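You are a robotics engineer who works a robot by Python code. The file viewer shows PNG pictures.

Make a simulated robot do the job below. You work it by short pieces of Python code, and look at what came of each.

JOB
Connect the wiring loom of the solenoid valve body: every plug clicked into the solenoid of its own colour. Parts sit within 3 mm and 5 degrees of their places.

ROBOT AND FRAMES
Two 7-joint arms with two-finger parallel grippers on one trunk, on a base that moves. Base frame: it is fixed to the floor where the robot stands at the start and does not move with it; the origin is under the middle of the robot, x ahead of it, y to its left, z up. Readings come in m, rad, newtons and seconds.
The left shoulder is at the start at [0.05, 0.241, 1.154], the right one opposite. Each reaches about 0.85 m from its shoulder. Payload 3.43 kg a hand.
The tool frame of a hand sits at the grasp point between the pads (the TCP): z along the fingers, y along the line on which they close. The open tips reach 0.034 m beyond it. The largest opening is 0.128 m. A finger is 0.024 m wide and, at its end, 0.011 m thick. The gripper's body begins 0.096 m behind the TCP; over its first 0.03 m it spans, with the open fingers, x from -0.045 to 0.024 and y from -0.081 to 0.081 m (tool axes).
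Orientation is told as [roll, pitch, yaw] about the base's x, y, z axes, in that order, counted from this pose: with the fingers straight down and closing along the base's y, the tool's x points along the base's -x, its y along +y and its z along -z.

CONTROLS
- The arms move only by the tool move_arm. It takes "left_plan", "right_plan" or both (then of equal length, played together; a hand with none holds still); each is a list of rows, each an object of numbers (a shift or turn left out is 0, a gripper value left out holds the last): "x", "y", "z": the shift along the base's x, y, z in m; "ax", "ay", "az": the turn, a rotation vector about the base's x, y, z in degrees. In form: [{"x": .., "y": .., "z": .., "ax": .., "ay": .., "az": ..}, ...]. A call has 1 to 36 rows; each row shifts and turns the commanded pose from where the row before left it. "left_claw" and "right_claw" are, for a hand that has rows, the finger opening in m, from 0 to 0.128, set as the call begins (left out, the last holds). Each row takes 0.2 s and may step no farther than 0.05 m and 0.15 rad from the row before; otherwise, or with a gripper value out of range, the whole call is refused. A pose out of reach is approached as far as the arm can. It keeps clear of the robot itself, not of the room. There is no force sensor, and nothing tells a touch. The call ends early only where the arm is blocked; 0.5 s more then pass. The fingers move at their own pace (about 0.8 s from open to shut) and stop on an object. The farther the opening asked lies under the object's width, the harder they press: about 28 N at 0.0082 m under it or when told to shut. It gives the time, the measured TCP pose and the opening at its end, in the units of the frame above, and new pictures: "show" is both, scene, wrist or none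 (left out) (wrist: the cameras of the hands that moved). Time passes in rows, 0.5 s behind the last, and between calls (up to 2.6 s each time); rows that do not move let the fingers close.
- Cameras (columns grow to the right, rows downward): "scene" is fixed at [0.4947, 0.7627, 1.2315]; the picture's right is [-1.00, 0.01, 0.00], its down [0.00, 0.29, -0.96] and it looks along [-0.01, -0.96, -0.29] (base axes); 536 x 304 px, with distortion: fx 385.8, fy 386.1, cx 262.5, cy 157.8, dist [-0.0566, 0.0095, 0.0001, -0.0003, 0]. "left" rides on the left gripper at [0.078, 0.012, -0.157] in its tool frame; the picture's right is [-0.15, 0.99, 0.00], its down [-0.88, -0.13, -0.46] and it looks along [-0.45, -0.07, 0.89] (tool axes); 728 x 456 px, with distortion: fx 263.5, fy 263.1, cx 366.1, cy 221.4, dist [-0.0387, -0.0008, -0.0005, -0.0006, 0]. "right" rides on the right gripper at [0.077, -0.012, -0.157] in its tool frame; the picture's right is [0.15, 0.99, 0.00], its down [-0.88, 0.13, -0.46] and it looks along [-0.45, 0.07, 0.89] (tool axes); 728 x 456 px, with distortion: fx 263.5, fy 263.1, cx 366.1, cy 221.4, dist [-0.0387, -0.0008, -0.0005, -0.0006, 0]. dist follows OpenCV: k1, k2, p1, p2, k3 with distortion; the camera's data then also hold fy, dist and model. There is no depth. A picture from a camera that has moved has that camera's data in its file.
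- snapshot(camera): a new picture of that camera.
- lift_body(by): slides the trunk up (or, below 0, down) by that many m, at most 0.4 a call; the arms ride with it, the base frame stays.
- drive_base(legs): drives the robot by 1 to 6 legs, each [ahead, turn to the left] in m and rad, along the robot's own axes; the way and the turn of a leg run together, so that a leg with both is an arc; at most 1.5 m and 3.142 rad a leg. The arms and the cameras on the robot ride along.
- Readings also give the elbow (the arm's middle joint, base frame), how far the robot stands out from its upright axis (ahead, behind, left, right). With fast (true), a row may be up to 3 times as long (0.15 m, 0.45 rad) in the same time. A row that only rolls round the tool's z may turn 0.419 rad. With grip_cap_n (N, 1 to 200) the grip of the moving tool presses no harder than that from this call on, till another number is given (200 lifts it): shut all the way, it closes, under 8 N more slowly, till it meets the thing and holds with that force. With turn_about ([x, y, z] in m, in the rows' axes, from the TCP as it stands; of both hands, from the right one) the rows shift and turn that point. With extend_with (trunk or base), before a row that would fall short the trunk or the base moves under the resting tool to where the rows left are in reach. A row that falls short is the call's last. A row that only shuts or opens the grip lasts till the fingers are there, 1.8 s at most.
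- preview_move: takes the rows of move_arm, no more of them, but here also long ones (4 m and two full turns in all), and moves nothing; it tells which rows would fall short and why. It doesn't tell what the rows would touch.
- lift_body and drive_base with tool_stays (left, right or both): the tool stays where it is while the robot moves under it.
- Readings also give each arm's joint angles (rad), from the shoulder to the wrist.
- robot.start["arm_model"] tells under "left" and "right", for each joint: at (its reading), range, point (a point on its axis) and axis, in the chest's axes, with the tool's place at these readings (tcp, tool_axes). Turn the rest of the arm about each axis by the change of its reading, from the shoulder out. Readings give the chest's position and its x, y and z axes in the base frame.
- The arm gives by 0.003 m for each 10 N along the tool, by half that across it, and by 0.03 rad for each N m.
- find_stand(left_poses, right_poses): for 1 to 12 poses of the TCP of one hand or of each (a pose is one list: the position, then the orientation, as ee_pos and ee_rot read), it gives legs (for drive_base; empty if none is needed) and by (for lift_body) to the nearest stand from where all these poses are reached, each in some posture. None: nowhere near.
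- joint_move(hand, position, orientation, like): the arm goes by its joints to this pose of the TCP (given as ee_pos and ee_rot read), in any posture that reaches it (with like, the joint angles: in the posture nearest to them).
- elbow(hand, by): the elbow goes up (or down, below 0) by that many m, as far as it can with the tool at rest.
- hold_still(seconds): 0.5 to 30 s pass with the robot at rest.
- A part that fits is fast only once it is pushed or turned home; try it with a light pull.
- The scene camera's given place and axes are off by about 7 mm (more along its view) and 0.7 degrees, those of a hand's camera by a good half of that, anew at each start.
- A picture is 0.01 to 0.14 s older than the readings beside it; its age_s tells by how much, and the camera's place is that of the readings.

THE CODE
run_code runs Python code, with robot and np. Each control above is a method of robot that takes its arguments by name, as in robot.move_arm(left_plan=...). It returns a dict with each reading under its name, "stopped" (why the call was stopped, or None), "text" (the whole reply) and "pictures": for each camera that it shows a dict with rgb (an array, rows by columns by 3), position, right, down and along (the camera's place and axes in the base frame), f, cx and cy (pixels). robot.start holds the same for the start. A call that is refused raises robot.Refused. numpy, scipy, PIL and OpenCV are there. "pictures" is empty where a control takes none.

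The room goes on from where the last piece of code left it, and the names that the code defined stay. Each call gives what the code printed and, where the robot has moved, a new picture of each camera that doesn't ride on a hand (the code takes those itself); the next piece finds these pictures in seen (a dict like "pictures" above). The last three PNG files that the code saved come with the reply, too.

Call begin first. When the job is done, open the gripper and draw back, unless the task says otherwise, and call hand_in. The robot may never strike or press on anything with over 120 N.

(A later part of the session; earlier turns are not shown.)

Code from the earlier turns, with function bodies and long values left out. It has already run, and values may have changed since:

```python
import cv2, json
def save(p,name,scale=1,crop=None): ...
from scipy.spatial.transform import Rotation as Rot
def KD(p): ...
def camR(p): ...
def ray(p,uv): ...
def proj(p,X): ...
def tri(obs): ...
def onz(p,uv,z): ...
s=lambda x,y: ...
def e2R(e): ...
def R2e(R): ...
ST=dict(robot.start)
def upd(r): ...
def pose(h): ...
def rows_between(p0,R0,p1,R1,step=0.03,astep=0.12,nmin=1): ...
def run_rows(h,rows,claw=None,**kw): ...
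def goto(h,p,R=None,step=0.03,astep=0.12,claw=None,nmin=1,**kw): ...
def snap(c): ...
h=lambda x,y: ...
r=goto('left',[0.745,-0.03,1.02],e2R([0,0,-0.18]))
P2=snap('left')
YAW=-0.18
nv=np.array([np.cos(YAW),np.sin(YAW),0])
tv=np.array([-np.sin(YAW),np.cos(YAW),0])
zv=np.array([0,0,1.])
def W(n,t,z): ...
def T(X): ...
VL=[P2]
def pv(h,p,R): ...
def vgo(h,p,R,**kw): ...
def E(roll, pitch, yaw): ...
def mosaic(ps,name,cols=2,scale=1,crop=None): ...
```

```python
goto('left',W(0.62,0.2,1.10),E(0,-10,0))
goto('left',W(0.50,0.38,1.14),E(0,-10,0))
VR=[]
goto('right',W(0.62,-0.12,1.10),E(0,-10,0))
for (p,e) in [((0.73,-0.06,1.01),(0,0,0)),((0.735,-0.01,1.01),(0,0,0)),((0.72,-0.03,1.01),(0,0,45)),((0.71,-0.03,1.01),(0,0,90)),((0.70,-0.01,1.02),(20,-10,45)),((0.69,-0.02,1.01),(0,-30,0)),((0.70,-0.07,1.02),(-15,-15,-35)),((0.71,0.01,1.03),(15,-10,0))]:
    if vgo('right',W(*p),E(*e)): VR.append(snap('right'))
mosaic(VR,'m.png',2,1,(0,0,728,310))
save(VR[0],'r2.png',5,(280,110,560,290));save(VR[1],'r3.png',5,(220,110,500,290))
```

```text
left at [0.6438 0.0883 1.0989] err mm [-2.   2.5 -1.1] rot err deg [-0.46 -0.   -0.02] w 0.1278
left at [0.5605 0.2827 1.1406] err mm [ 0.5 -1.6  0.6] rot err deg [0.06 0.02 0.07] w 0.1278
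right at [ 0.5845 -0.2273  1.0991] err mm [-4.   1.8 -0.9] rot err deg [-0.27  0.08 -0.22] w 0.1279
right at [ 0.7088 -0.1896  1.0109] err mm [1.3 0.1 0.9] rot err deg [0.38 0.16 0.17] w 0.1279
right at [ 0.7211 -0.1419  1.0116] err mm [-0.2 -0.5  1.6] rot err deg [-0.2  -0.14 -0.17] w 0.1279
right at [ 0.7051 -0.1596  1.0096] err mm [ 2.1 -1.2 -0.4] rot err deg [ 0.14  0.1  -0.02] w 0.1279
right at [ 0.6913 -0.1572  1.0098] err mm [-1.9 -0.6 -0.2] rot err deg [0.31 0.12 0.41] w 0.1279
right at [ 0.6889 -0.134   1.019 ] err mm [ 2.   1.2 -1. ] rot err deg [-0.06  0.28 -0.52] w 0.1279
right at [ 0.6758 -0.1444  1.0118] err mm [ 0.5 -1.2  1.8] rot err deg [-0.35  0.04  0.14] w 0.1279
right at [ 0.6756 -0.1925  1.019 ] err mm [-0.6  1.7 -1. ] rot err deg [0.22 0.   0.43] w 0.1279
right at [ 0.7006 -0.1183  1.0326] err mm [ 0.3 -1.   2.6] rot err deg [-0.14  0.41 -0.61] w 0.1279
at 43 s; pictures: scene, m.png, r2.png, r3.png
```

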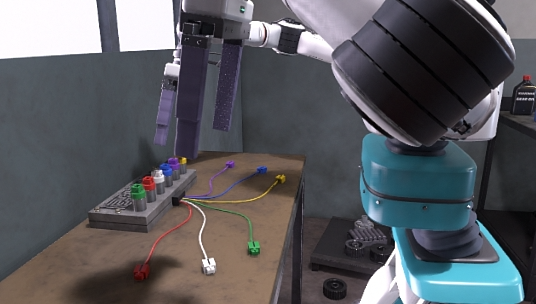

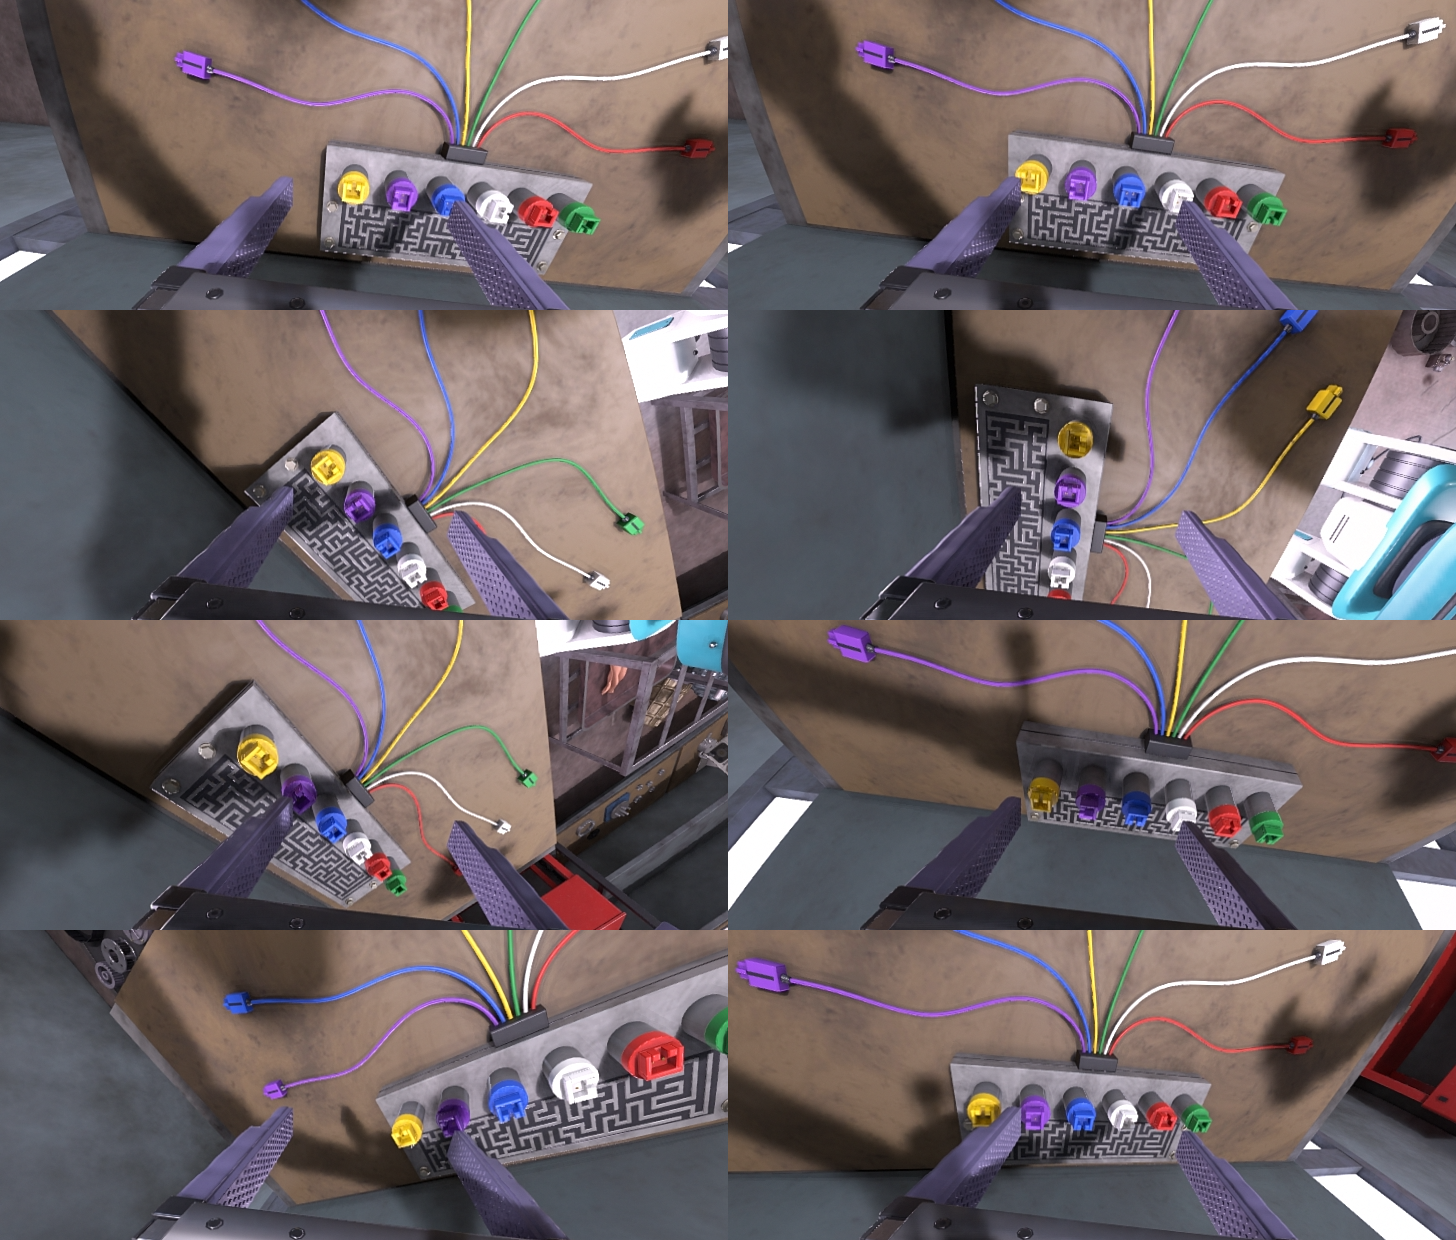

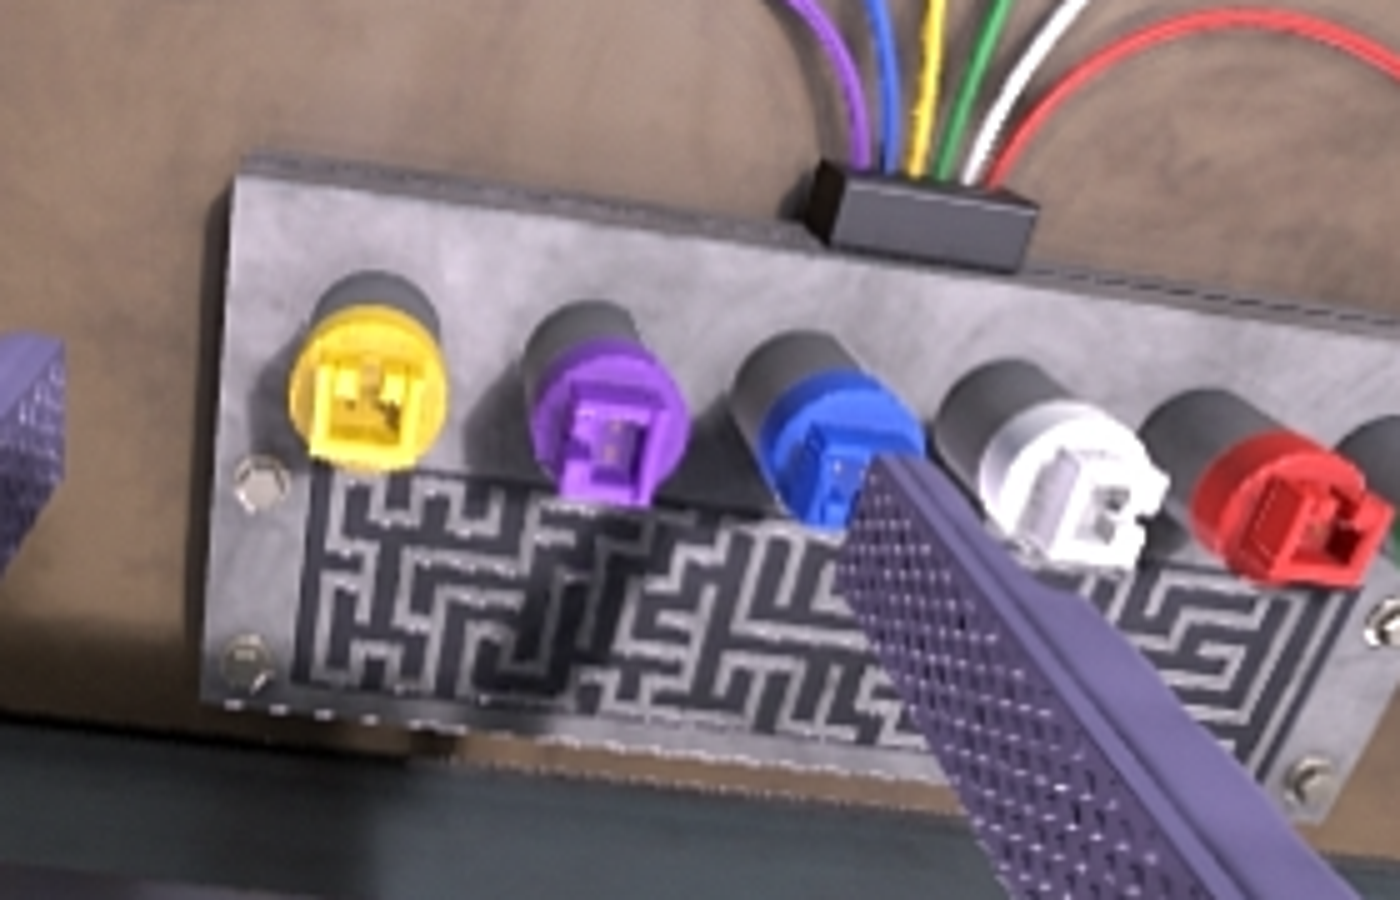

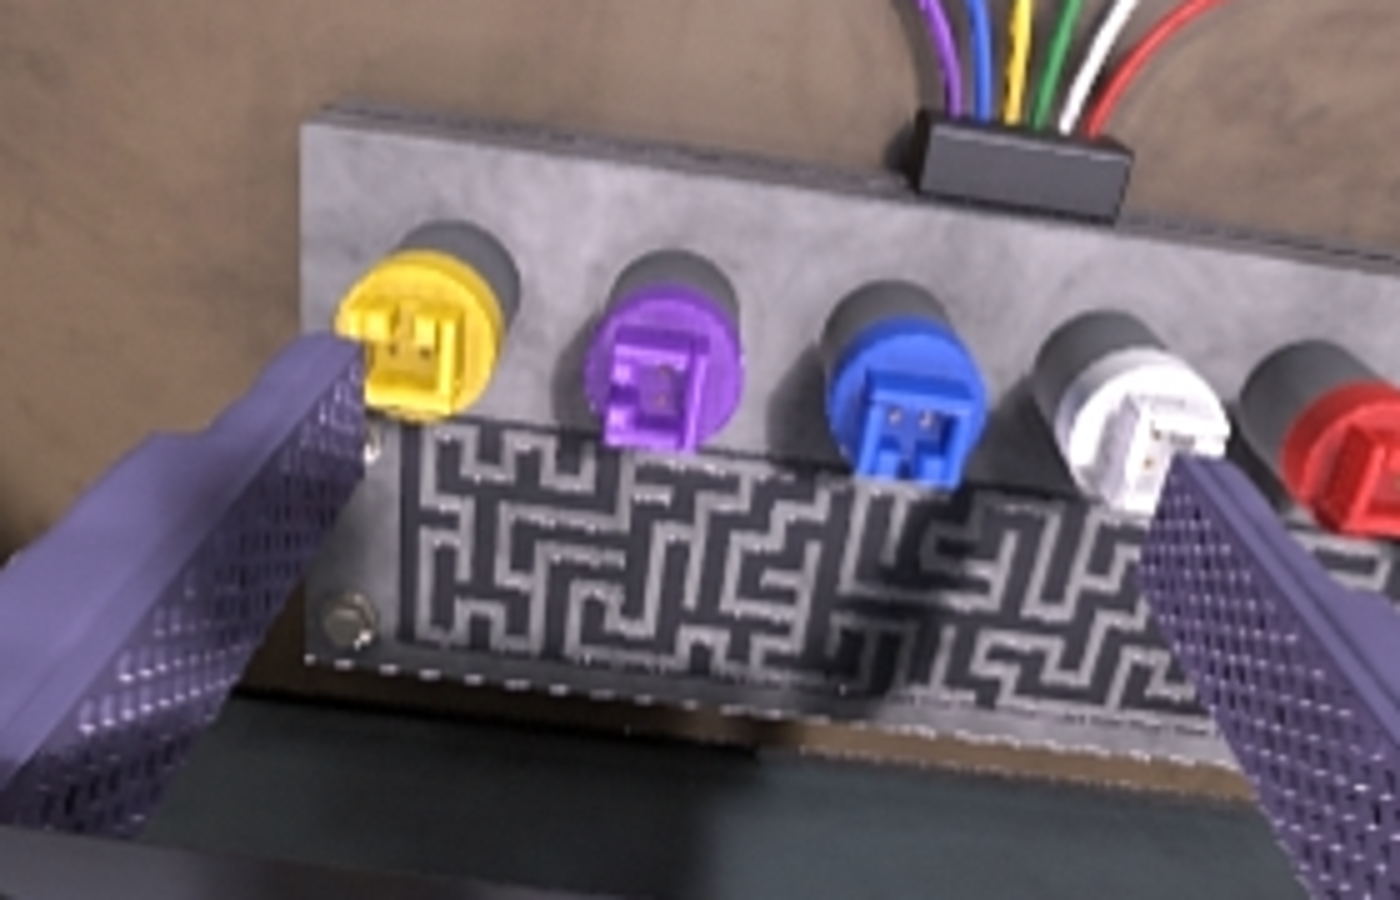

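```python
from scipy.optimize import least_squares
RB=np.array([nv,tv,zv]).T   # bench -> base
def rect(p,z,n0,n1,t0,t1,res):
    # rows: n increasing downward ; cols: t increasing to the right (like the hand pictures)
    ns=np.arange(n0,n1,res);ts=np.arange(t0,t1,res)
    N,Tt=np.meshgrid(ns,ts,indexing='ij')
    X=np.stack([N,Tt,np.full_like(N,z)],-1).reshape(-1,3)@RB.T
    uv=fproj(p,X).reshape(N.shape+(2,)).astype(np.float32)
    return cv2.remap(p['rgb'],uv[...,0],uv[...,1],cv2.INTER_CUBIC),uv
def fproj(p,X):
    Y=(np.atleast_2d(X)-p['position'])@camR(p); return cproj(p,Y)
def cproj(p,Y):
    zz=np.maximum(Y[:,2],1e-4)
    x=Y[:,0]/zz;y=Y[:,1]/zz;r2=np.minimum(x*x+y*y,5);k1,k2,p1,p2,_=p['dist']
    g=1+k1*r2+k2*r2*r2
    return np.stack([p['f']*(x*g+2*p1*x*y+p2*(r2+2*x*x))+p['cx'],p['fy']*(y*g+p1*(r2+2*y*y)+2*p2*x*y)+p['cy']],-1)
c=lambda x,y,x0,y0,k=5:(x0+(x+.5)/k-.5,y0+(y+.5)/k-.5)
print(T(tri([(VR[0],c(262,484,280,110)),(VR[3],(1041-728,406-310)),(VR[2],(291,466-310))])[0]))
print(T(tri([(VR[0],c(236,177,280,110)),(VR[3],(1111-728,403-310)),(VR[1],c(301,125,220,110))])[0]))
mosaic([rect(p,0.90,0.68,0.84,-0.12,0.22,0.0008)[0] for p in VL+VR],'m.png',3)
```

```text
[ 0.7676 -0.0911  0.9168]
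[ 0.7094 -0.103   0.8993]
at 43 s; pictures: m.png
```

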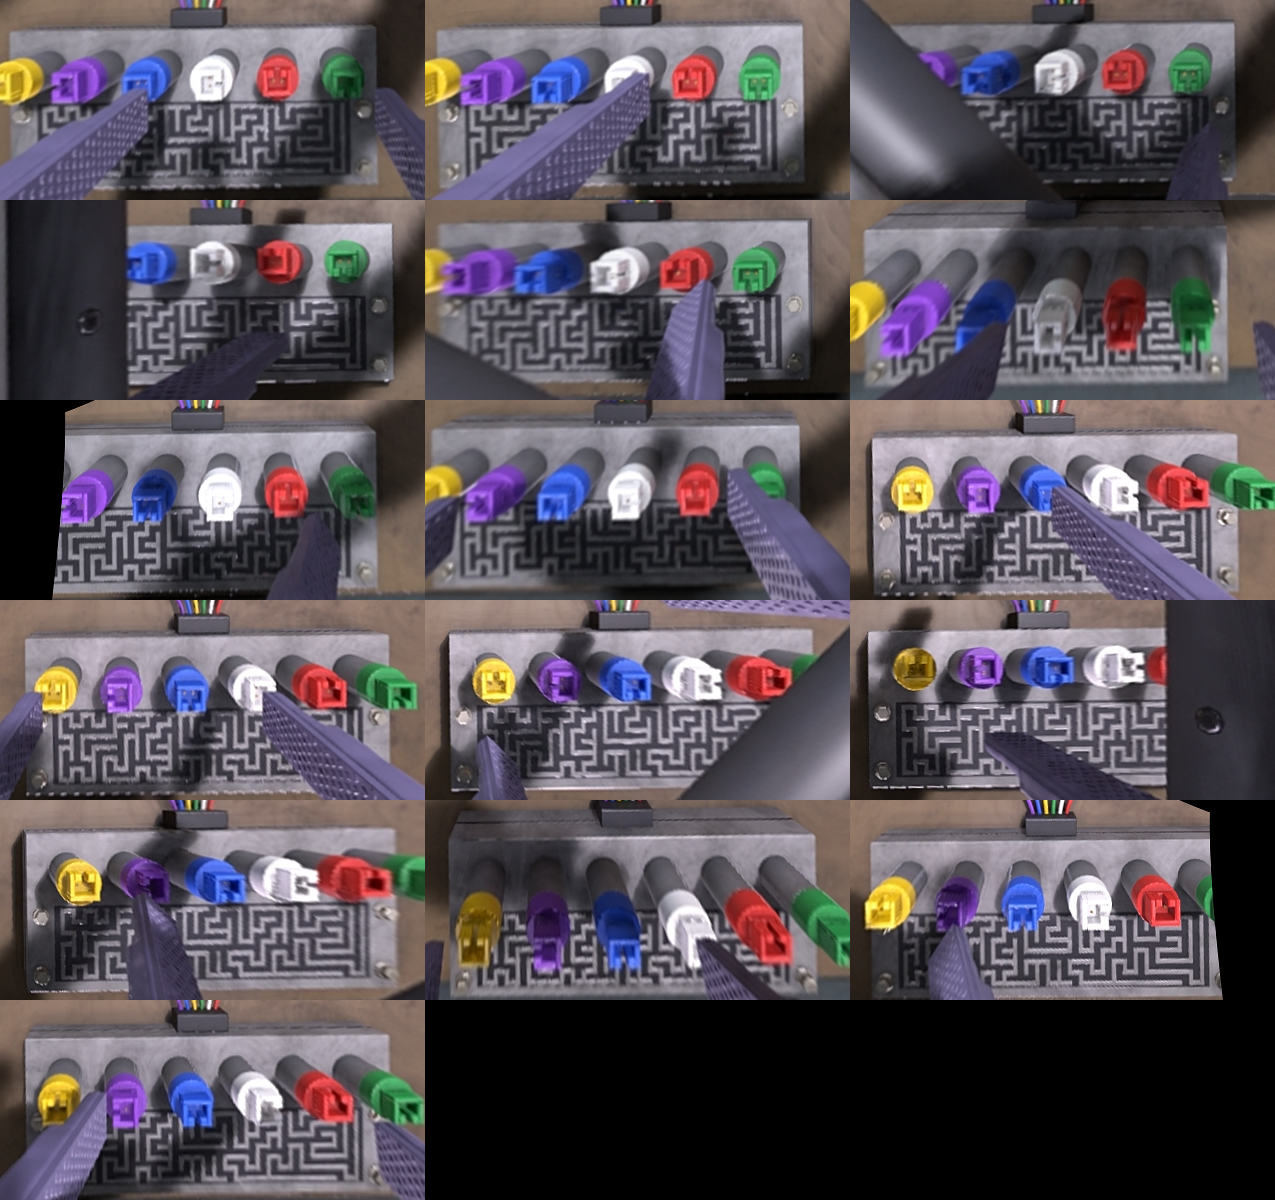

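```python
def mkmask(polys):
    m=np.ones((456,728),np.uint8)
    for q in polys: cv2.fillPoly(m,[np.round(np.array(q)/2).astype(np.int32)],0)
    return cv2.erode(m,np.ones((7,7),np.uint8),borderValue=0)
GM={'left':mkmask([[(555,383),(525,390),(485,435),(455,445),(300,605),(480,590),(570,435)],[(875,338),(905,333),(945,368),(970,370),(1110,505),(960,525),(875,395)],[(260,600),(1170,495),(1400,912),(50,912)]]),
    'right':mkmask([[(588,350),(555,353),(520,390),(495,393),(355,535),(500,560),(590,410)],[(905,398),(935,401),(975,453),(1000,456),(1135,620),(980,615),(892,450)],[(290,528),(1190,620),(1400,912),(100,912)]])}
for p in VL:p['h']='left'
for p in VR:p['h']='right'
def T4(p,R): M=np.eye(4);M[:3,:3]=R;M[:3,3]=p;return M
def ortho(R): u,_,v=np.linalg.svd(R);return u@v
def dT(x): return T4(x[:3],Rot.from_rotvec(x[3:6]).as_matrix())
def camT(p): return T4(p['position'],ortho(camR(p)))
def setT(p,M): p['position']=M[:3,3].copy();p['right'],p['down'],p['along']=M[:3,0].copy(),M[:3,1].copy(),M[:3,2].copy()
for p in VL+VR: p['T0']=camT(p)
# nominal mounts
X0={}
for hh,V in(('left',VL),('right',VR)):
    Xs=[np.linalg.inv(T4(*p['tool']))@p['T0'] for p in V]
    print(hh,np.round(np.array([x[:3,3] for x in Xs])*1000,1))
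    X0[hh]=T4(np.mean([x[:3,3] for x in Xs],0),ortho(np.mean([x[:3,:3] for x in Xs],0)))
    print(X0[hh])
SOLT=np.array([-0.0715+0.0465*i for i in range(6)]); SOLN=0.731
def occl(p,table):
    m=GM[p['h']].copy()
    for t in SOLT:
        a=np.linspace(0,6.28,16)
        P=np.array([W(SOLN+0.018*np.cos(b),t+0.018*np.sin(b),z) for b in a for z in(0.9,0.962)])
        cv2.fillConvexPoly(m,cv2.convexHull(np.clip(fproj(p,P),-3000,3000).astype(np.int32)),0)
    if table:
        P=np.array([W(n,t,z) for n in(0.68,0.835) for t in(-0.11,0.2) for z in(0.86,0.903)])
        cv2.fillConvexPoly(m,cv2.convexHull(np.clip(fproj(p,P),-3000,3000).astype(np.int32)),0)
        hsv=cv2.cvtColor(p['rgb'],cv2.COLOR_RGB2HSV)
        bad=(hsv[...,1]>150)|(hsv[...,0]>25)|(hsv[...,1]<40)
        m[cv2.dilate(cv2.morphologyEx(bad.astype(np.uint8),cv2.MORPH_OPEN,np.ones((2,2))),np.ones((7,7)))>0]=0
    return m
def prep(p,z,box,res,table):
    im,uv=rect(p,z,*box,res)
    m=cv2.remap(occl(p,table),uv[...,0],uv[...,1],cv2.INTER_NEAREST)
    g=np.log(cv2.cvtColor(im,cv2.COLOR_RGB2GRAY).astype(np.float32)+8)
    g=cv2.GaussianBlur(g,(0,0),1.2)-cv2.GaussianBlur(g,(0,0),7)
    return g,m,uv
def subpix(r):
    _,mx,_,(x,y)=cv2.minMaxLoc(r)
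    if x in(0,r.shape[1]-1) or y in(0,r.shape[0]-1): return 0,0,0
    dx=(r[y,x-1]-r[y,x+1])/(2*(r[y,x-1]-2*r[y,x]+r[y,x+1])-1e-9);dy=(r[y-1,x]-r[y+1,x])/(2*(r[y-1,x]-2*r[y,x]+r[y+1,x])-1e-9)
    return mx,x+dx,y+dy
def bil(uv,y,x): return cv2.getRectSubPix(uv[...,0].copy(),(1,1),(float(x),float(y)))[0,0],cv2.getRectSubPix(uv[...,1].copy(),(1,1),(float(x),float(y)))[0,0]
from scipy.ndimage import map_coordinates
def bil(uv,y,x): return np.array([map_coordinates(uv[...,k],[[y],[x]],order=1)[0] for k in(0,1)])
def tracks(V,z,box,res,hw,srch,stride,table,thr):
    G=[prep(p,z,box,res,table) for p in V]; H,Wd=G[0][0].shape; out=[]
    for y in range(hw+srch,H-hw-srch,stride):
        for x in range(hw+srch,Wd-hw-srch,stride):
            ok=[i for i,(g,m,uv) in enumerate(G) if m[y-hw:y+hw+1,x-hw:x+hw+1].all()]
            if len(ok)<3: continue
            def area(i):
                uv=G[i][2];a=uv[y+1,x]-uv[y,x];b=uv[y,x+1]-uv[y,x];return np.linalg.svd(np.array([a,b]))[1][1]
            best=[]
            for i0 in sorted(ok,key=area)[::-1][:2]:
                tp=G[i0][0][y-hw:y+hw+1,x-hw:x+hw+1]; ob=[(i0,G[i0][2][y,x].astype(float))]
                for i in ok:
                    if i==i0: continue
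                    r=cv2.matchTemplate(G[i][0][y-hw-srch:y+hw+srch+1,x-hw-srch:x+hw+srch+1],tp,cv2.TM_CCOEFF_NORMED)
                    mx,a,b=subpix(r)
                    if mx>thr: ob.append((i,bil(G[i][2],y-srch+b,x-srch+a)))
                if len(ob)>len(best): best=ob
            if len(best)>=3: out.append(dict(X=W(box[0]+y*res,box[2]+x*res,z),obs=best,table=table))
    return out
V=VL+VR
import time;t0=time.time()
TR=tracks(V,0.899,(0.755,0.84,-0.11,0.2),0.0005,18,20,20,False,0.7)+tracks(V,0.862,(0.42,0.83,-0.36,0.48),0.001,16,12,24,True,0.7)
print(len(TR),sum(t['table'] for t in TR),sum(len(t['obs']) for t in TR),time.time()-t0)
print([(sum(any(o[0]==i for o in t['obs']) for t in TR if not t['table']),sum(any(o[0]==i for o in t['obs']) for t in TR if t['table'])) for i in range(len(V))])
```

```text
left [[  78.    11.1 -158. ]
 [  79.6   10.4 -157.6]
 [  75.9   12.6 -158.2]
 [  76.7   11.7 -158.3]
 [  77.4   11.8 -157.9]
 [  77.6   11.  -157.2]
 [  78.5   10.4 -158.1]
 [  78.2    9.7 -157.5]]
[[-0.146  -0.8804 -0.4511  0.0777]
 [ 0.9893 -0.1298 -0.0668  0.0111]
 [ 0.0003 -0.456   0.89   -0.1579]
 [ 0.      0.      0.      1.    ]]
right [[  76.8  -12.  -156.6]
 [  77.   -12.3 -155.6]
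 [  77.3  -11.3 -155.9]
 [  77.4  -13.  -158. ]
 [  75.7  -11.4 -158.2]
 [  77.9  -10.7 -156.8]
 [  77.6   -9.9 -157. ]
 [  76.6  -12.6 -153.3]]
[[ 0.1469 -0.8803 -0.4512  0.0771]
 [ 0.9892  0.1304  0.0676 -0.0116]
 [-0.0007 -0.4562  0.8899 -0.1564]
 [ 0.      0.      0.      1.    ]]
195 89 841 10.585785865783691
[(56, 31), (23, 30), (27, 26), (29, 4), (38, 22), (0, 40), (30, 15), (9, 20), (47, 29), (49, 21), (40, 19), (34, 17), (62, 9), (0, 6), (36, 11), (36, 25)]
at 43 s; pictures: none, as the robot has not moved
```

```python
from scipy.sparse import lil_matrix
XN={'left':T4([0.078,0.012,-0.157],X0['left'][:3,:3]),'right':T4([0.077,-0.012,-0.157],X0['right'][:3,:3])}
def toolmeas(p):
    A=T4(*p['tool']);B=p['T0']@np.linalg.inv(XN[p['h']])
    return T4((A[:3,3]+B[:3,3])/2,ortho(A[:3,:3]+B[:3,:3]))
def BA(V,TR,z0=(0.899,0.862)):
    nV=len(V);nP=len(TR)
    vi=np.array([o[0] for t in TR for o in t['obs']]);pi=np.array([j for j,t in enumerate(TR) for o in t['obs']]);uv=np.array([o[1] for t in TR for o in t['obs']])
    tb=np.array([t['table'] for t in TR]);TM=[toolmeas(p) for p in V]
    x0=np.r_[np.zeros(12),z0,np.zeros(6*nV),np.array([t['X'][:2] for t in TR]).ravel()]
    def unpack(x):
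        XC={'left':XN['left']@dT(x[:6]),'right':XN['right']@dT(x[6:12])}
        d=x[14:14+6*nV].reshape(-1,6);P=np.c_[x[14+6*nV:].reshape(-1,2),np.where(tb,x[13],x[12])]
        return XC,d,P,[TM[i]@dT(d[i])@XC[V[i]['h']] for i in range(nV)]
    def f(x):
        XC,d,P,C=unpack(x);C=np.array(C)
        Y=np.einsum('ni,nij->nj',P[pi]-C[vi,:3,3],C[vi,:3,:3])
        r=(cproj(V[0],Y)-uv)/0.3
        r=r/ (1+(r**2).sum(1,keepdims=True)/4)**0.35
        return np.r_[r.ravel(),(d/np.array([.001]*3+[.003]*3)).ravel(),x[:12]/np.tile([.004]*3+[.008]*3,2)]
    m=len(vi);J=lil_matrix((2*m+6*nV+12,len(x0)),dtype=int)
    for k in range(m):
        J[2*k:2*k+2,:14]=1;J[2*k:2*k+2,14+6*vi[k]:20+6*vi[k]]=1;J[2*k:2*k+2,14+6*nV+2*pi[k]:16+6*nV+2*pi[k]]=1
    for k in range(6*nV):J[2*m+k,14+k]=1
    for k in range(12):J[2*m+6*nV+k,k]=1
    from scipy.optimize._numdiff import approx_derivative,group_columns
    grp=group_columns(J);x=x0.copy()
    for it in range(25):
        r=f(x);Jm=approx_derivative(f,x,method='2-point',abs_step=1e-7,sparsity=(J,grp)).toarray()
        Hh=Jm.T@Jm;dx=-np.linalg.solve(Hh+1e-3*np.eye(len(x)),Jm.T@r);a=1
        while (f(x+a*dx)**2).sum()>(r**2).sum() and a>1e-3:a/=2
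        x+=a*dx
    sd=np.sqrt(np.diag(np.linalg.inv(Hh+1e-3*np.eye(len(x)))))
    XC,d,P,C=unpack(x);Ca=np.array(C)
    e=np.linalg.norm(cproj(V[0],np.einsum('ni,nij->nj',P[pi]-Ca[vi,:3,3],Ca[vi,:3,:3]))-uv,axis=1)
    print('median err',np.median(e),'frac>1',(e>1).mean());print('mount',x[:12].reshape(2,6),'z',x[12:14],'\nsd',sd[:14]);print('pose dev rms',np.sqrt((d**2).mean(0)))
    return XC,d,P,C,x[12:14]
t0=time.time()
XC,d,P,C,ZZ=BA(V,TR)
for p,c_ in zip(V,C): setT(p,c_)
TR=tracks(V,ZZ[0],(0.755,0.84,-0.11,0.2),0.0005,16,6,14,False,0.65)+tracks(V,ZZ[1],(0.42,0.83,-0.36,0.48),0.001,14,4,18,True,0.65)
print(len(TR),time.time()-t0)
XC,d,P,C,ZZ=BA(V,TR,ZZ)
for p,c_ in zip(V,C): setT(p,c_)
print(time.time()-t0)
```

```text
median err 0.10593819370928566 frac>1 0.08561236623067776
mount [[ 0.0065  0.0038 -0.004  -0.0017  0.0043  0.0025]
 [-0.004  -0.002  -0.0071 -0.002  -0.0027  0.0005]] z [0.8997 0.8637] 
sd [0.0007 0.0009 0.0011 0.0015 0.002  0.0023 0.0007 0.0009 0.0011 0.0015 0.0019 0.0023 0.0014 0.0015]
pose dev rms [0.0004 0.0004 0.0003 0.0008 0.0009 0.0009]
564 13.050256252288818
median err 0.11039200392739242 frac>1 0.03222687721559781
mount [[ 0.0064  0.0043 -0.0043 -0.0012  0.0046  0.0032]
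 [-0.0039 -0.0018 -0.0075 -0.0021 -0.0031  0.0003]] z [0.9001 0.8638] 
sd [0.0007 0.0008 0.001  0.0012 0.0017 0.0021 0.0006 0.0008 0.001  0.0012 0.0017 0.0021 0.0013 0.0014]
pose dev rms [0.0004 0.0004 0.0003 0.0011 0.0011 0.0009]
25.02823042869568
at 43 s; pictures: none, as the robot has not moved
```

```python
def stack(V,z,box,res):
    ims=[];ms=[]
    for p in V:
        im,uv=rect(p,z,*box,res);m=cv2.remap(GM[p['h']],uv[...,0],uv[...,1],cv2.INTER_NEAREST)
        a=np.linalg.norm(np.gradient(uv,axis=0),axis=-1)*np.linalg.norm(np.gradient(uv,axis=1),axis=-1)
        ims.append(im.astype(float));ms.append(m*a**2)
    ims=np.array(ims);ms=np.array(ms)[...,None]
    return np.clip((ims*ms).sum(0)/(ms.sum(0)+1e-12),0,255).astype(np.uint8)
mosaic([stack(V,z,(0.71,0.755,-0.10,0.19),0.0002) for z in(0.948,0.951,0.954,0.957,0.960)],'m.png',1)
```

```text
at 43 s; pictures: m.png
```

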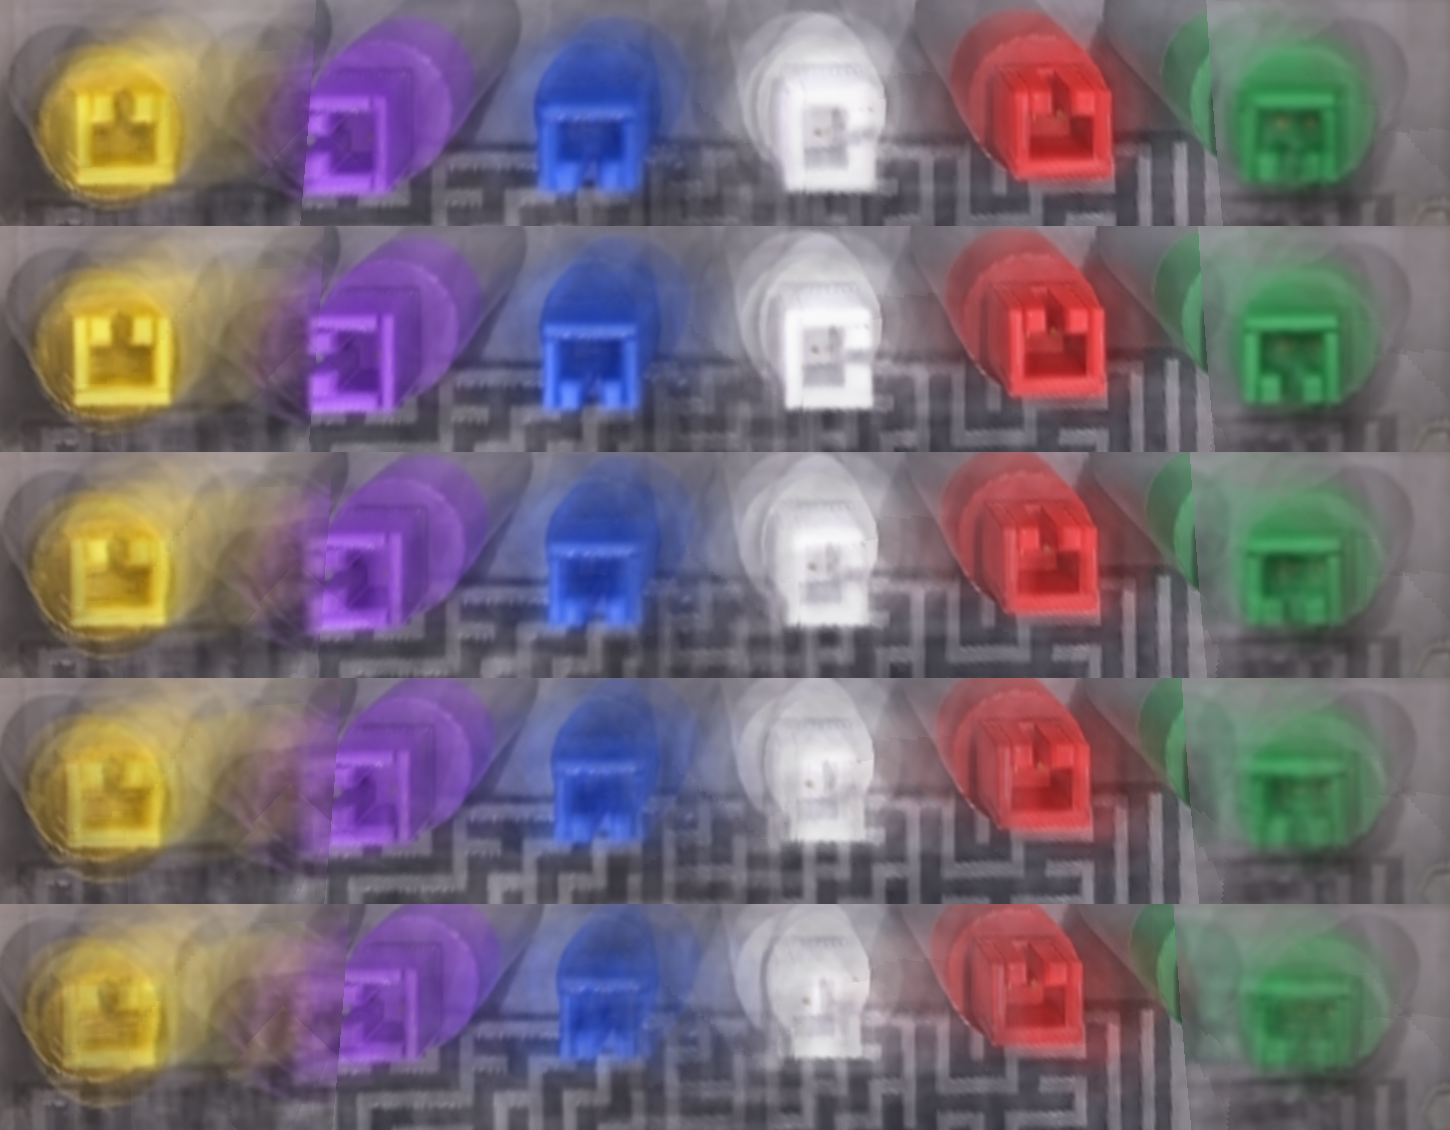

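```python
CMD={'left':(W(0.50,0.38,1.14),E(0,-10,0)),'right':(lambda M:(M[:3,3],M[:3,:3]))(camT(VR[-1])@np.linalg.inv(XC['right']))}
def report(h):
    p1,R1=pose(h);p,R=CMD[h]
    print(h,'cmd',T(p),'read-cmd mm',np.round(T(p1-p)*1000,1),'deg',np.round(T(np.degrees(Rot.from_matrix(R1@R.T).as_rotvec())),2),'w',ST[h+'_width'],'q',ST[h+'_joint angles'])
def goto(h,p,R=None,step=0.03,astep=0.12,claw=None,nmin=1,quiet=False,**kw):
    p0,R0=CMD[h]
    if R is None:R=R0
    p=np.array(p,float)
    r=run_rows(h,rows_between(p0,R0,p,R,step,astep,nmin),claw,**kw)
    CMD[h]=(p,R)
    if not quiet or r.get('stopped'): report(h)
    if r.get('stopped') or 'short' in r['text']:
        print(r['text']); CMD[h]=pose(h); raise RuntimeError('move ended early')
    return r
def pv(h,p,R):
    return robot.preview_move(**{h+'_plan':rows_between(*CMD[h],np.array(p,float),R,1,1)})['text']
def snap(c):
    p=robot.snapshot(camera=c)['pictures'][c]
    if c!='scene':
        p['tool']=pose(c);p['h']=c;p['T0']=camT(p);p['cmd']=T4(*CMD[c]);p['w']=ST[c+'_width']
        setT(p,toolmeas(p)@XC[c])
    return p
ZT=ZZ[1]
for n,p,uv in [('purple',VR[0],(196,66)),('purple',VR[1],(877-728,54)),('red',VL[0],(567,40)),('white',VL[6],(485,982-930)),('green',VL[3],(860-728,407-310)),('yellow',VR[3],(1325-728,402-310)),('blue',VR[6],(237,1002-930))]:
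    print(n,T(onz(p,uv,ZT+0.012)))
```

```text
purple [ 0.6536 -0.2468  0.8758]
purple [ 0.6523 -0.2466  0.8758]
red [0.6487 0.33   0.8758]
white [0.5421 0.2937 0.8758]
green [0.4841 0.2244 0.8758]
yellow [ 0.4881 -0.1475  0.8758]
blue [ 0.548  -0.2121  0.8758]
at 43 s; pictures: none, as the robot has not moved
```

```python
PV=[]
goto('right',W(0.66,-0.15,1.05),E(0,-10,0))
for (p,e) in [((0.69,-0.24,0.93),(0,0,0)),((0.70,-0.22,0.925),(0,-35,0)),((0.65,-0.20,0.925),(0,-35,70)),((0.58,-0.21,0.925),(0,0,0)),((0.53,-0.15,0.925),(0,-10,30))]:
    if vgo('right',W(*p),E(*e)): PV.append(snap('right'))
mosaic(PV,'m.png',2,1,(0,0,728,310))
def zoom(p,X,hw=40,k=6):
    u,v=fproj(p,X)[0];M=np.array([[1/k,0,u-hw+.5/k],[0,1/k,v-hw+.5/k]])
    return cv2.warpAffine(p['rgb'],M,(2*hw*k,2*hw*k),flags=cv2.INTER_CUBIC|cv2.WARP_INVERSE_MAP)
PP=dict(purple=W(0.653,-0.2467,0.874),blue=W(0.548,-0.212,0.874),yellow=W(0.488,-0.1475,0.874),green=W(0.484,0.2244,0.874),white=W(0.542,0.2937,0.874),red=W(0.6487,0.33,0.874))
mosaic([zoom(p,PP['purple']) for p in PV[:3]]+[zoom(PV[3],PP['blue']),zoom(PV[4],PP['yellow']),zoom(PV[3],PP['yellow'])],'z.png',3)
```

```text
right cmd [ 0.66 -0.15  1.05] read-cmd mm [-1.8 -0.3  1. ] deg [ 0.11 -0.14  0.36] w 0.1279 q [2.054, 0.698, -1.826, 1.658, 1.801, -1.494, 0.916]
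right cmd [ 0.69 -0.24  0.93] read-cmd mm [-0.4  0.8 -2. ] deg [-0.11 -0.12  0.57] w 0.1279 q [1.805, 0.744, -1.915, 1.384, 1.773, -1.424, 0.588]
right cmd [ 0.7   -0.22   0.925] read-cmd mm [ 0.8  0.9 -0.3] deg [-0.33 -0.12  0.23] w 0.1279 q [1.819, 0.99, -1.993, 1.969, 1.033, -1.019, 1.175]
right cmd [ 0.65  -0.2    0.925] read-cmd mm [-0.5  1.3  0.6] deg [ 0.31 -0.16  0.15] w 0.1279 q [1.712, 1.14, -1.878, 1.716, 2.061, -0.929, -0.852]
right cmd [ 0.58  -0.21   0.925] read-cmd mm [ 0.3  1.  -1.1] deg [-0.11 -0.17 -0.  ] w 0.1279 q [2.011, 0.909, -2.11, 1.916, 1.761, -1.314, 0.911]
right cmd [ 0.53  -0.15   0.925] read-cmd mm [0.4 0.9 0.3] deg [-0.22 -0.29  0.19] w 0.1279 q [2.026, 0.949, -2.079, 2.253, 1.569, -1.178, 0.735]
at 55 s; pictures: scene, m.png, z.png
```

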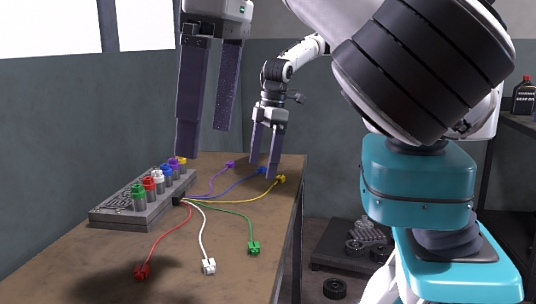

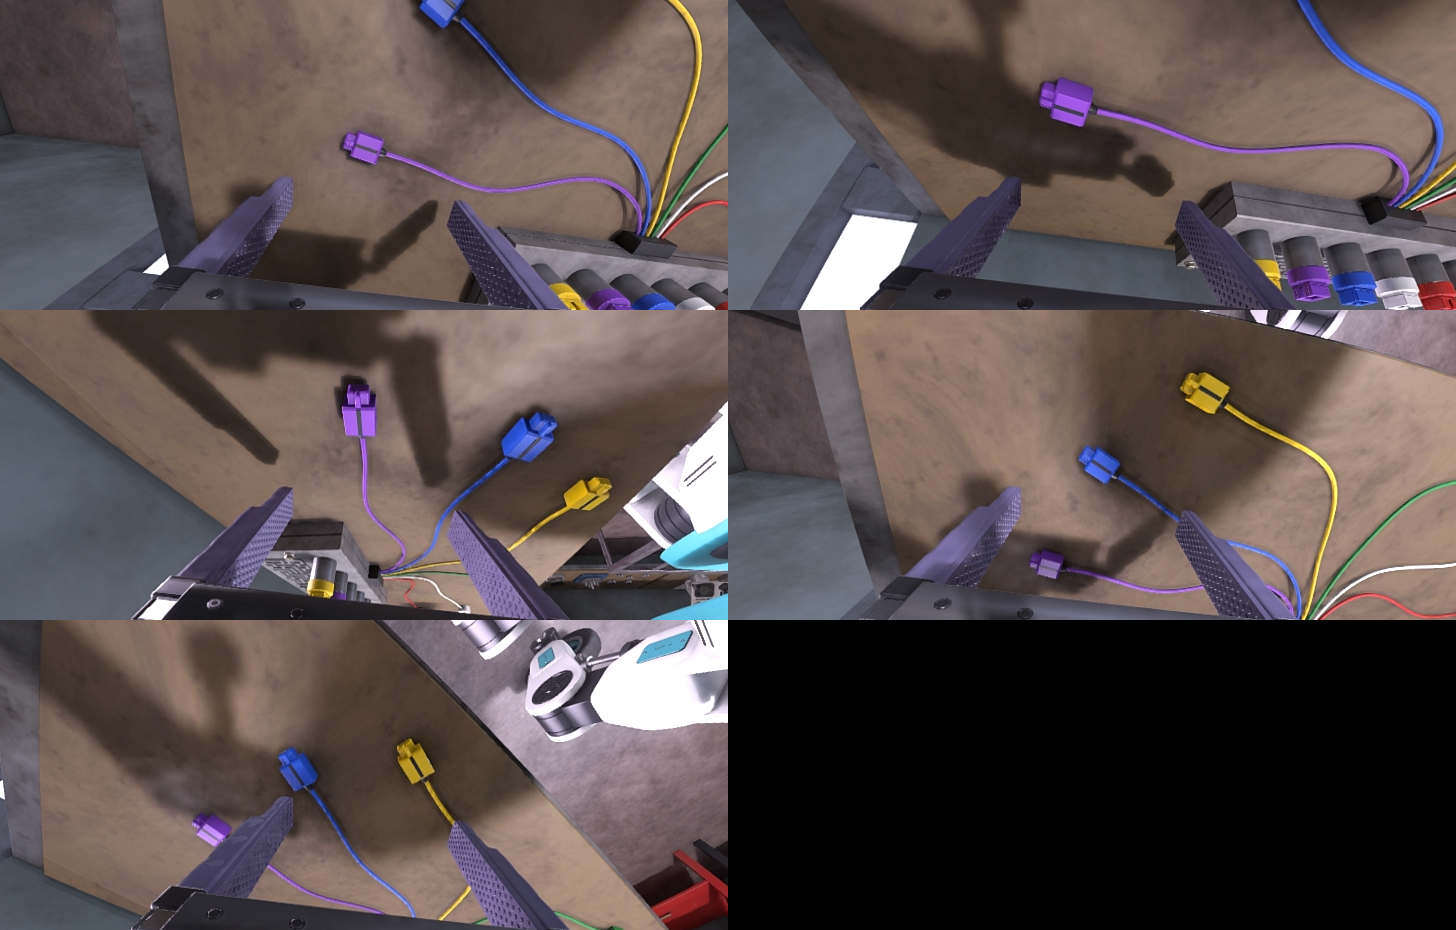

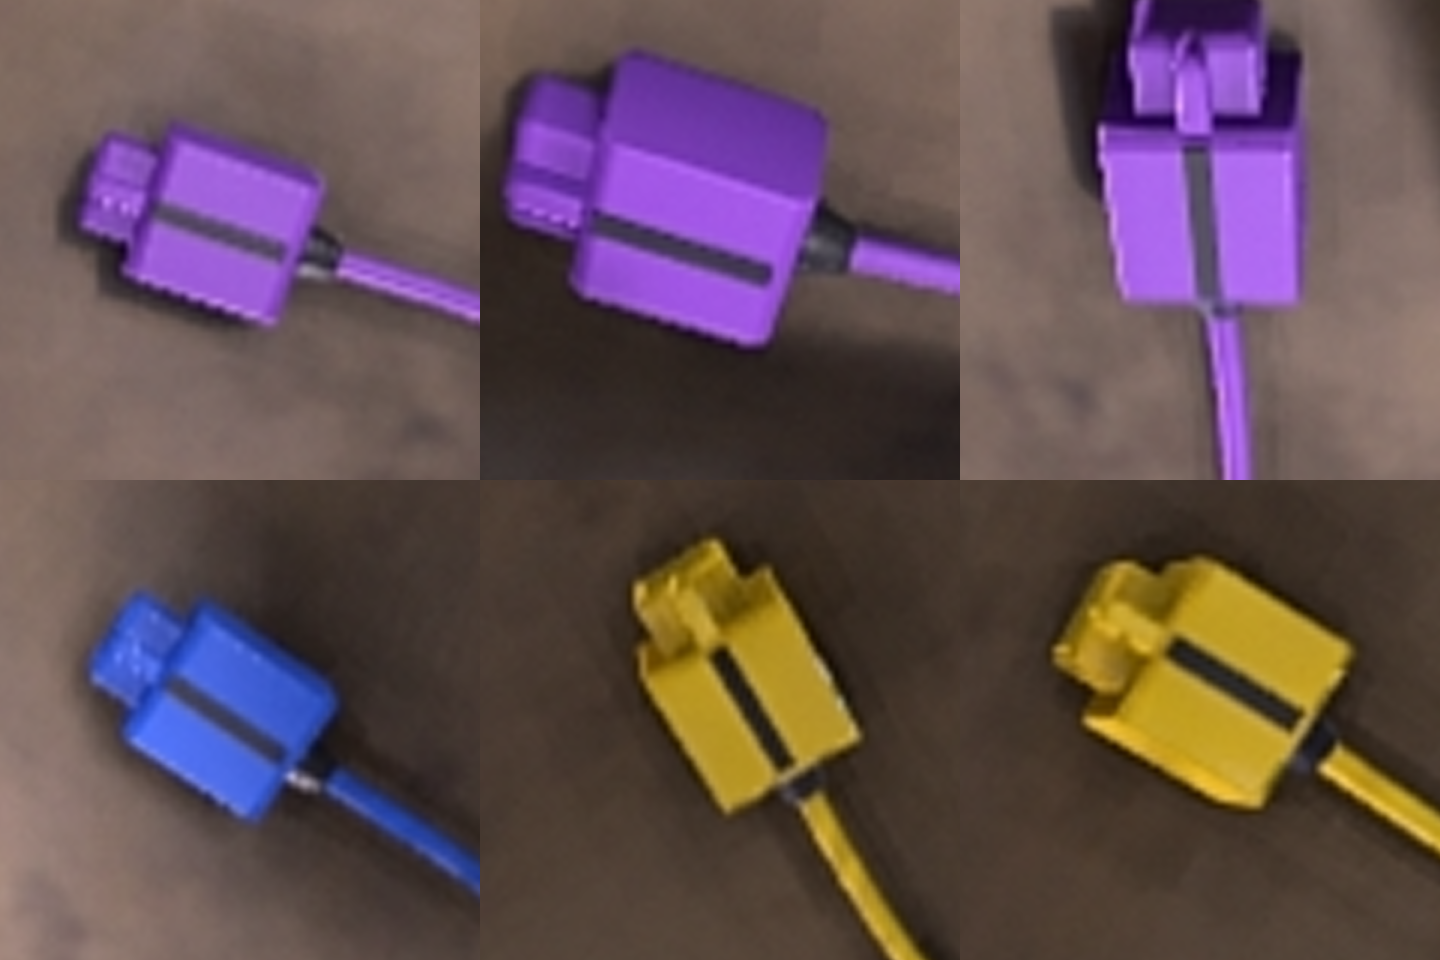

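```python
from scipy.ndimage import gaussian_filter, binary_dilation
# plug frame: x = nose direction (a), z = key side (k), y = z cross x ; origin: centre of the nose's root
def box(x0,x1,y0,y1,z0,z1):
    return np.array([[-1,0,0,-x0],[1,0,0,x1],[0,-1,0,-y0],[0,1,0,y1],[0,0,-1,-z0],[0,0,1,z1]],float)
def plug_solids(g):
    Lb,Wb,Hb0,Hb1,Ln,Wn,Hn,Hr,Wr,Ls=g
    c=0.0009;q=np.sqrt(.5)
    body=box(-Lb,0,-Wb/2,Wb/2,-Hb0,Hb1)
    nose=np.vstack([box(0,Ln,-Wn/2,Wn/2,-Hn/2,Hn/2),[[q,q,0,q*(Ln+Wn/2-c)],[q,-q,0,q*(Ln+Wn/2-c)],[q,0,q,q*(Ln+Hn/2-c)],[q,0,-q,q*(Ln+Hn/2-c)]]])
    rib=box(0,Ln-0.001,-Wr/2,Wr/2,0,Hr)
    stripe=box(-Ls,-0.001,-0.0014,0.0014,0,Hb1+0.0002)
    boot=box(-Lb-0.005,-Lb,-0.0028,0.0028,-0.0028,0.0028)
    return [body,nose,rib,stripe,boot]
def cast(solids,o,D):
    best=np.full(len(D),np.inf);lab=np.zeros(len(D),int);base=1
    for S in solids:
        den=D@S[:,:3].T;num=S[:,3]-S[:,:3]@o
        with np.errstate(divide='ignore',invalid='ignore'): t=num/den
        tin=np.where(den<0,t,-np.inf);tout=np.where(den>0,t,np.inf).min(1)
        f=tin.argmax(1);ti=tin[np.arange(len(D)),f]
        hit=(ti<tout)&(ti>0)&(ti<best);best[hit]=ti[hit];lab[hit]=base+f[hit];base+=len(S)
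    return lab,best,base
class Win:
    def __init__(s,p,pts,pad=7,ss=3,valid=None):
        uv=fproj(p,pts);s.p=p;s.ss=ss
        s.x0,s.y0=np.maximum(np.floor(uv.min(0)-pad),0).astype(int);s.x1,s.y1=np.minimum(np.ceil(uv.max(0)+pad),[728,456]).astype(int)
        s.I=p['rgb'][s.y0:s.y1,s.x0:s.x1].astype(np.float32);s.H,s.W=s.I.shape[:2]
        u=s.x0-.5+(np.arange(s.W*ss)+.5)/ss;v=s.y0-.5+(np.arange(s.H*ss)+.5)/ss
        U,Vv=np.meshgrid(u,v);rs=np.random.RandomState(0)
        U=U+rs.uniform(-.5,.5,U.shape)/ss;Vv=Vv+rs.uniform(-.5,.5,U.shape)/ss
        K,D=KD(p);n=cv2.undistortPointsIter(np.stack([U,Vv],-1).reshape(-1,1,2),K,D,None,None,(3,20,1e-9))[:,0]
        s.D=np.c_[n,np.ones(len(n))]@camR(p).T;s.o=np.array(p['position']);s.occ=None
        s.valid=np.ones((s.H,s.W),bool) if valid is None else valid[s.y0:s.y1,s.x0:s.x1]>0
    def labels(s,solids,M):
        lab,t,nb=cast(solids,M[:3,:3].T@(s.o-M[:3,3]),s.D@M[:3,:3])
        if s.occ is not None: lab[s.occ<t]=0
        return lab.reshape(s.H*s.ss,s.W*s.ss),nb
    def blur(s,A,sig): return cv2.GaussianBlur(cv2.resize(A.astype(np.float32),(s.W,s.H),interpolation=cv2.INTER_AREA),(0,0),sig)
    def setup(s,solids,M,sig):
        lab,nb=s.labels(solids,M);cov=s.blur(lab>0,0.3);s.sig=sig
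        out=(~binary_dilation(cov>0.05,iterations=2 if sig<0.9 else 3)).astype(np.float32)
        B=np.zeros_like(s.I);wt=np.zeros(out.shape+(1,),np.float32)
        for sg,w in((1.2,1),(3,1e-2),(10,1e-5)):
            B+=w*cv2.GaussianBlur(s.I*out[...,None],(0,0),sg);wt+=w*cv2.GaussianBlur(out,(0,0),sg)[...,None]
        s.B=B/(wt+1e-15);s.m=binary_dilation(cov>0.05,iterations=3)&s.valid
        s.Ib=cv2.GaussianBlur(s.I,(0,0),max(0.01,np.sqrt(max(sig**2-0.5**2,0))))
        ids=[i for i in np.unique(lab) if i>0];A=np.stack([s.blur(lab==i,sig)[s.m] for i in ids],1)
        y=s.Ib[s.m]-(1-A.sum(1))[:,None]*s.B[s.m];mean=np.median(s.I[cov>0.9],0)
        col=np.linalg.solve(A.T@A+0.3*np.eye(len(ids)),A.T@y+0.3*mean)
        s.col=np.tile(np.r_[mean,1],(nb,1)).astype(np.float32);s.col[ids,:3]=np.clip(col,0,255);s.col[0]=0
    def render(s,solids,M):
        A=s.blur(s.col[s.labels(solids,M)[0]],s.sig);return A[...,:3]+(1-A[...,3:])*s.B
    def res(s,solids,M):
        r=(s.render(solids,M)-s.Ib)[s.m];mu=r.mean(1,keepdims=True)
        return (r-mu*getattr(s,'lum',0.5)).ravel()
def gnfit(wins,model,x,steps,sigs=(1.5,1.5,1.0,1.0,0.7,0.7,0.6,0.6,0.6),prior=None):
    # model(x,i)-> solids,M
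    x=np.array(x,float);steps=np.array(steps,float);x00=x.copy()
    for sig in sigs:
        for i,w in enumerate(wins): w.setup(*model(x,i),sig)
        F=lambda x:np.concatenate([w.res(*model(x,i)) for i,w in enumerate(wins)])
        r=F(x);J=np.stack([(F(x+np.eye(len(x))[k]*steps[k])-F(x-np.eye(len(x))[k]*steps[k]))/2 for k in range(len(x))],1)
        wt=1/(1+(r/15)**2);Hh=(J*wt[:,None]).T@J;g=(J*wt[:,None]).T@r
        if prior is not None:
            pw=(steps/np.array(prior))**2*2000;Hh=Hh+np.diag(pw);g=g+pw*(x-x00)/steps
        dx=-np.linalg.solve(Hh+1e-4*np.diag(np.diag(Hh))+1e-3*np.eye(len(x)),g)
        x+=np.clip(1.4*dx,-5,5)*steps
    return x,float(np.sqrt(np.mean(r**2)))
def overlay(p,solids,M,hw=36,k=6,ctr=None,occ=None):
    X=M[:3,3] if ctr is None else ctr
    u,v=fproj(p,X)[0];im=zoom(p,X,hw,k).copy()
    g=(np.arange(2*hw*k)+.5)/k-hw;U,Vv=np.meshgrid(u+g,v+g);K,D=KD(p)
    n=cv2.undistortPoints(np.stack([U,Vv],-1).reshape(-1,1,2),K,D)[:,0];Dd=np.c_[n,np.ones(len(n))]@camR(p).T
    for so,Mm,colr in [(solids,M,(0,255,255))]+(occ or []):
        lab=cast(so,Mm[:3,:3].T@(p['position']-Mm[:3,3]),Dd@Mm[:3,:3])[0].reshape(U.shape)
        e=np.zeros(U.shape,bool);e[1:]|=lab[1:]!=lab[:-1];e[:,1:]|=lab[:,1:]!=lab[:,:-1];im[e]=colr
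    return im
def corners(M,a=(-0.026,0.01),b=0.011): return np.array([M[:3,:3]@[x,y,z]+M[:3,3] for x in a for y in(-b,b) for z in(-b,b)])
def lying(n,t,z,yaw): return T4(W(n,t,z),RB@Rot.from_euler('z',yaw).as_matrix())
G0=np.array([0.021,0.020,0.008,0.008,0.009,0.014,0.010,0.0075,0.003,0.019])
def init_from(p,X,a,b,hw=40,k=6,z=None):
    u,v=fproj(p,X)[0];f=lambda q:onz(p,(u-hw+(q[0]+.5)/k,v-hw+(q[1]+.5)/k),ZT+0.016 if z is None else z)
    A,B=T(f(a)),T(f(b));d=A-B;print(A,B,np.linalg.norm(d));return A[0],A[1],np.arctan2(d[1],d[0])
n_,t_,y_=init_from(PV[0],PP['purple'],(152,212),(286,256));print(np.degrees(y_))
Mp=lying(n_,t_,ZT+0.008,y_)
mosaic([overlay(p,plug_solids(G0),Mp) for p in PV[:3]],'z.png',3)
```

```text
[ 0.65   -0.2588  0.8798] [ 0.653  -0.2405  0.8798] 0.018549236247263724
-99.09440967666515
at 55 s; pictures: z.png
```

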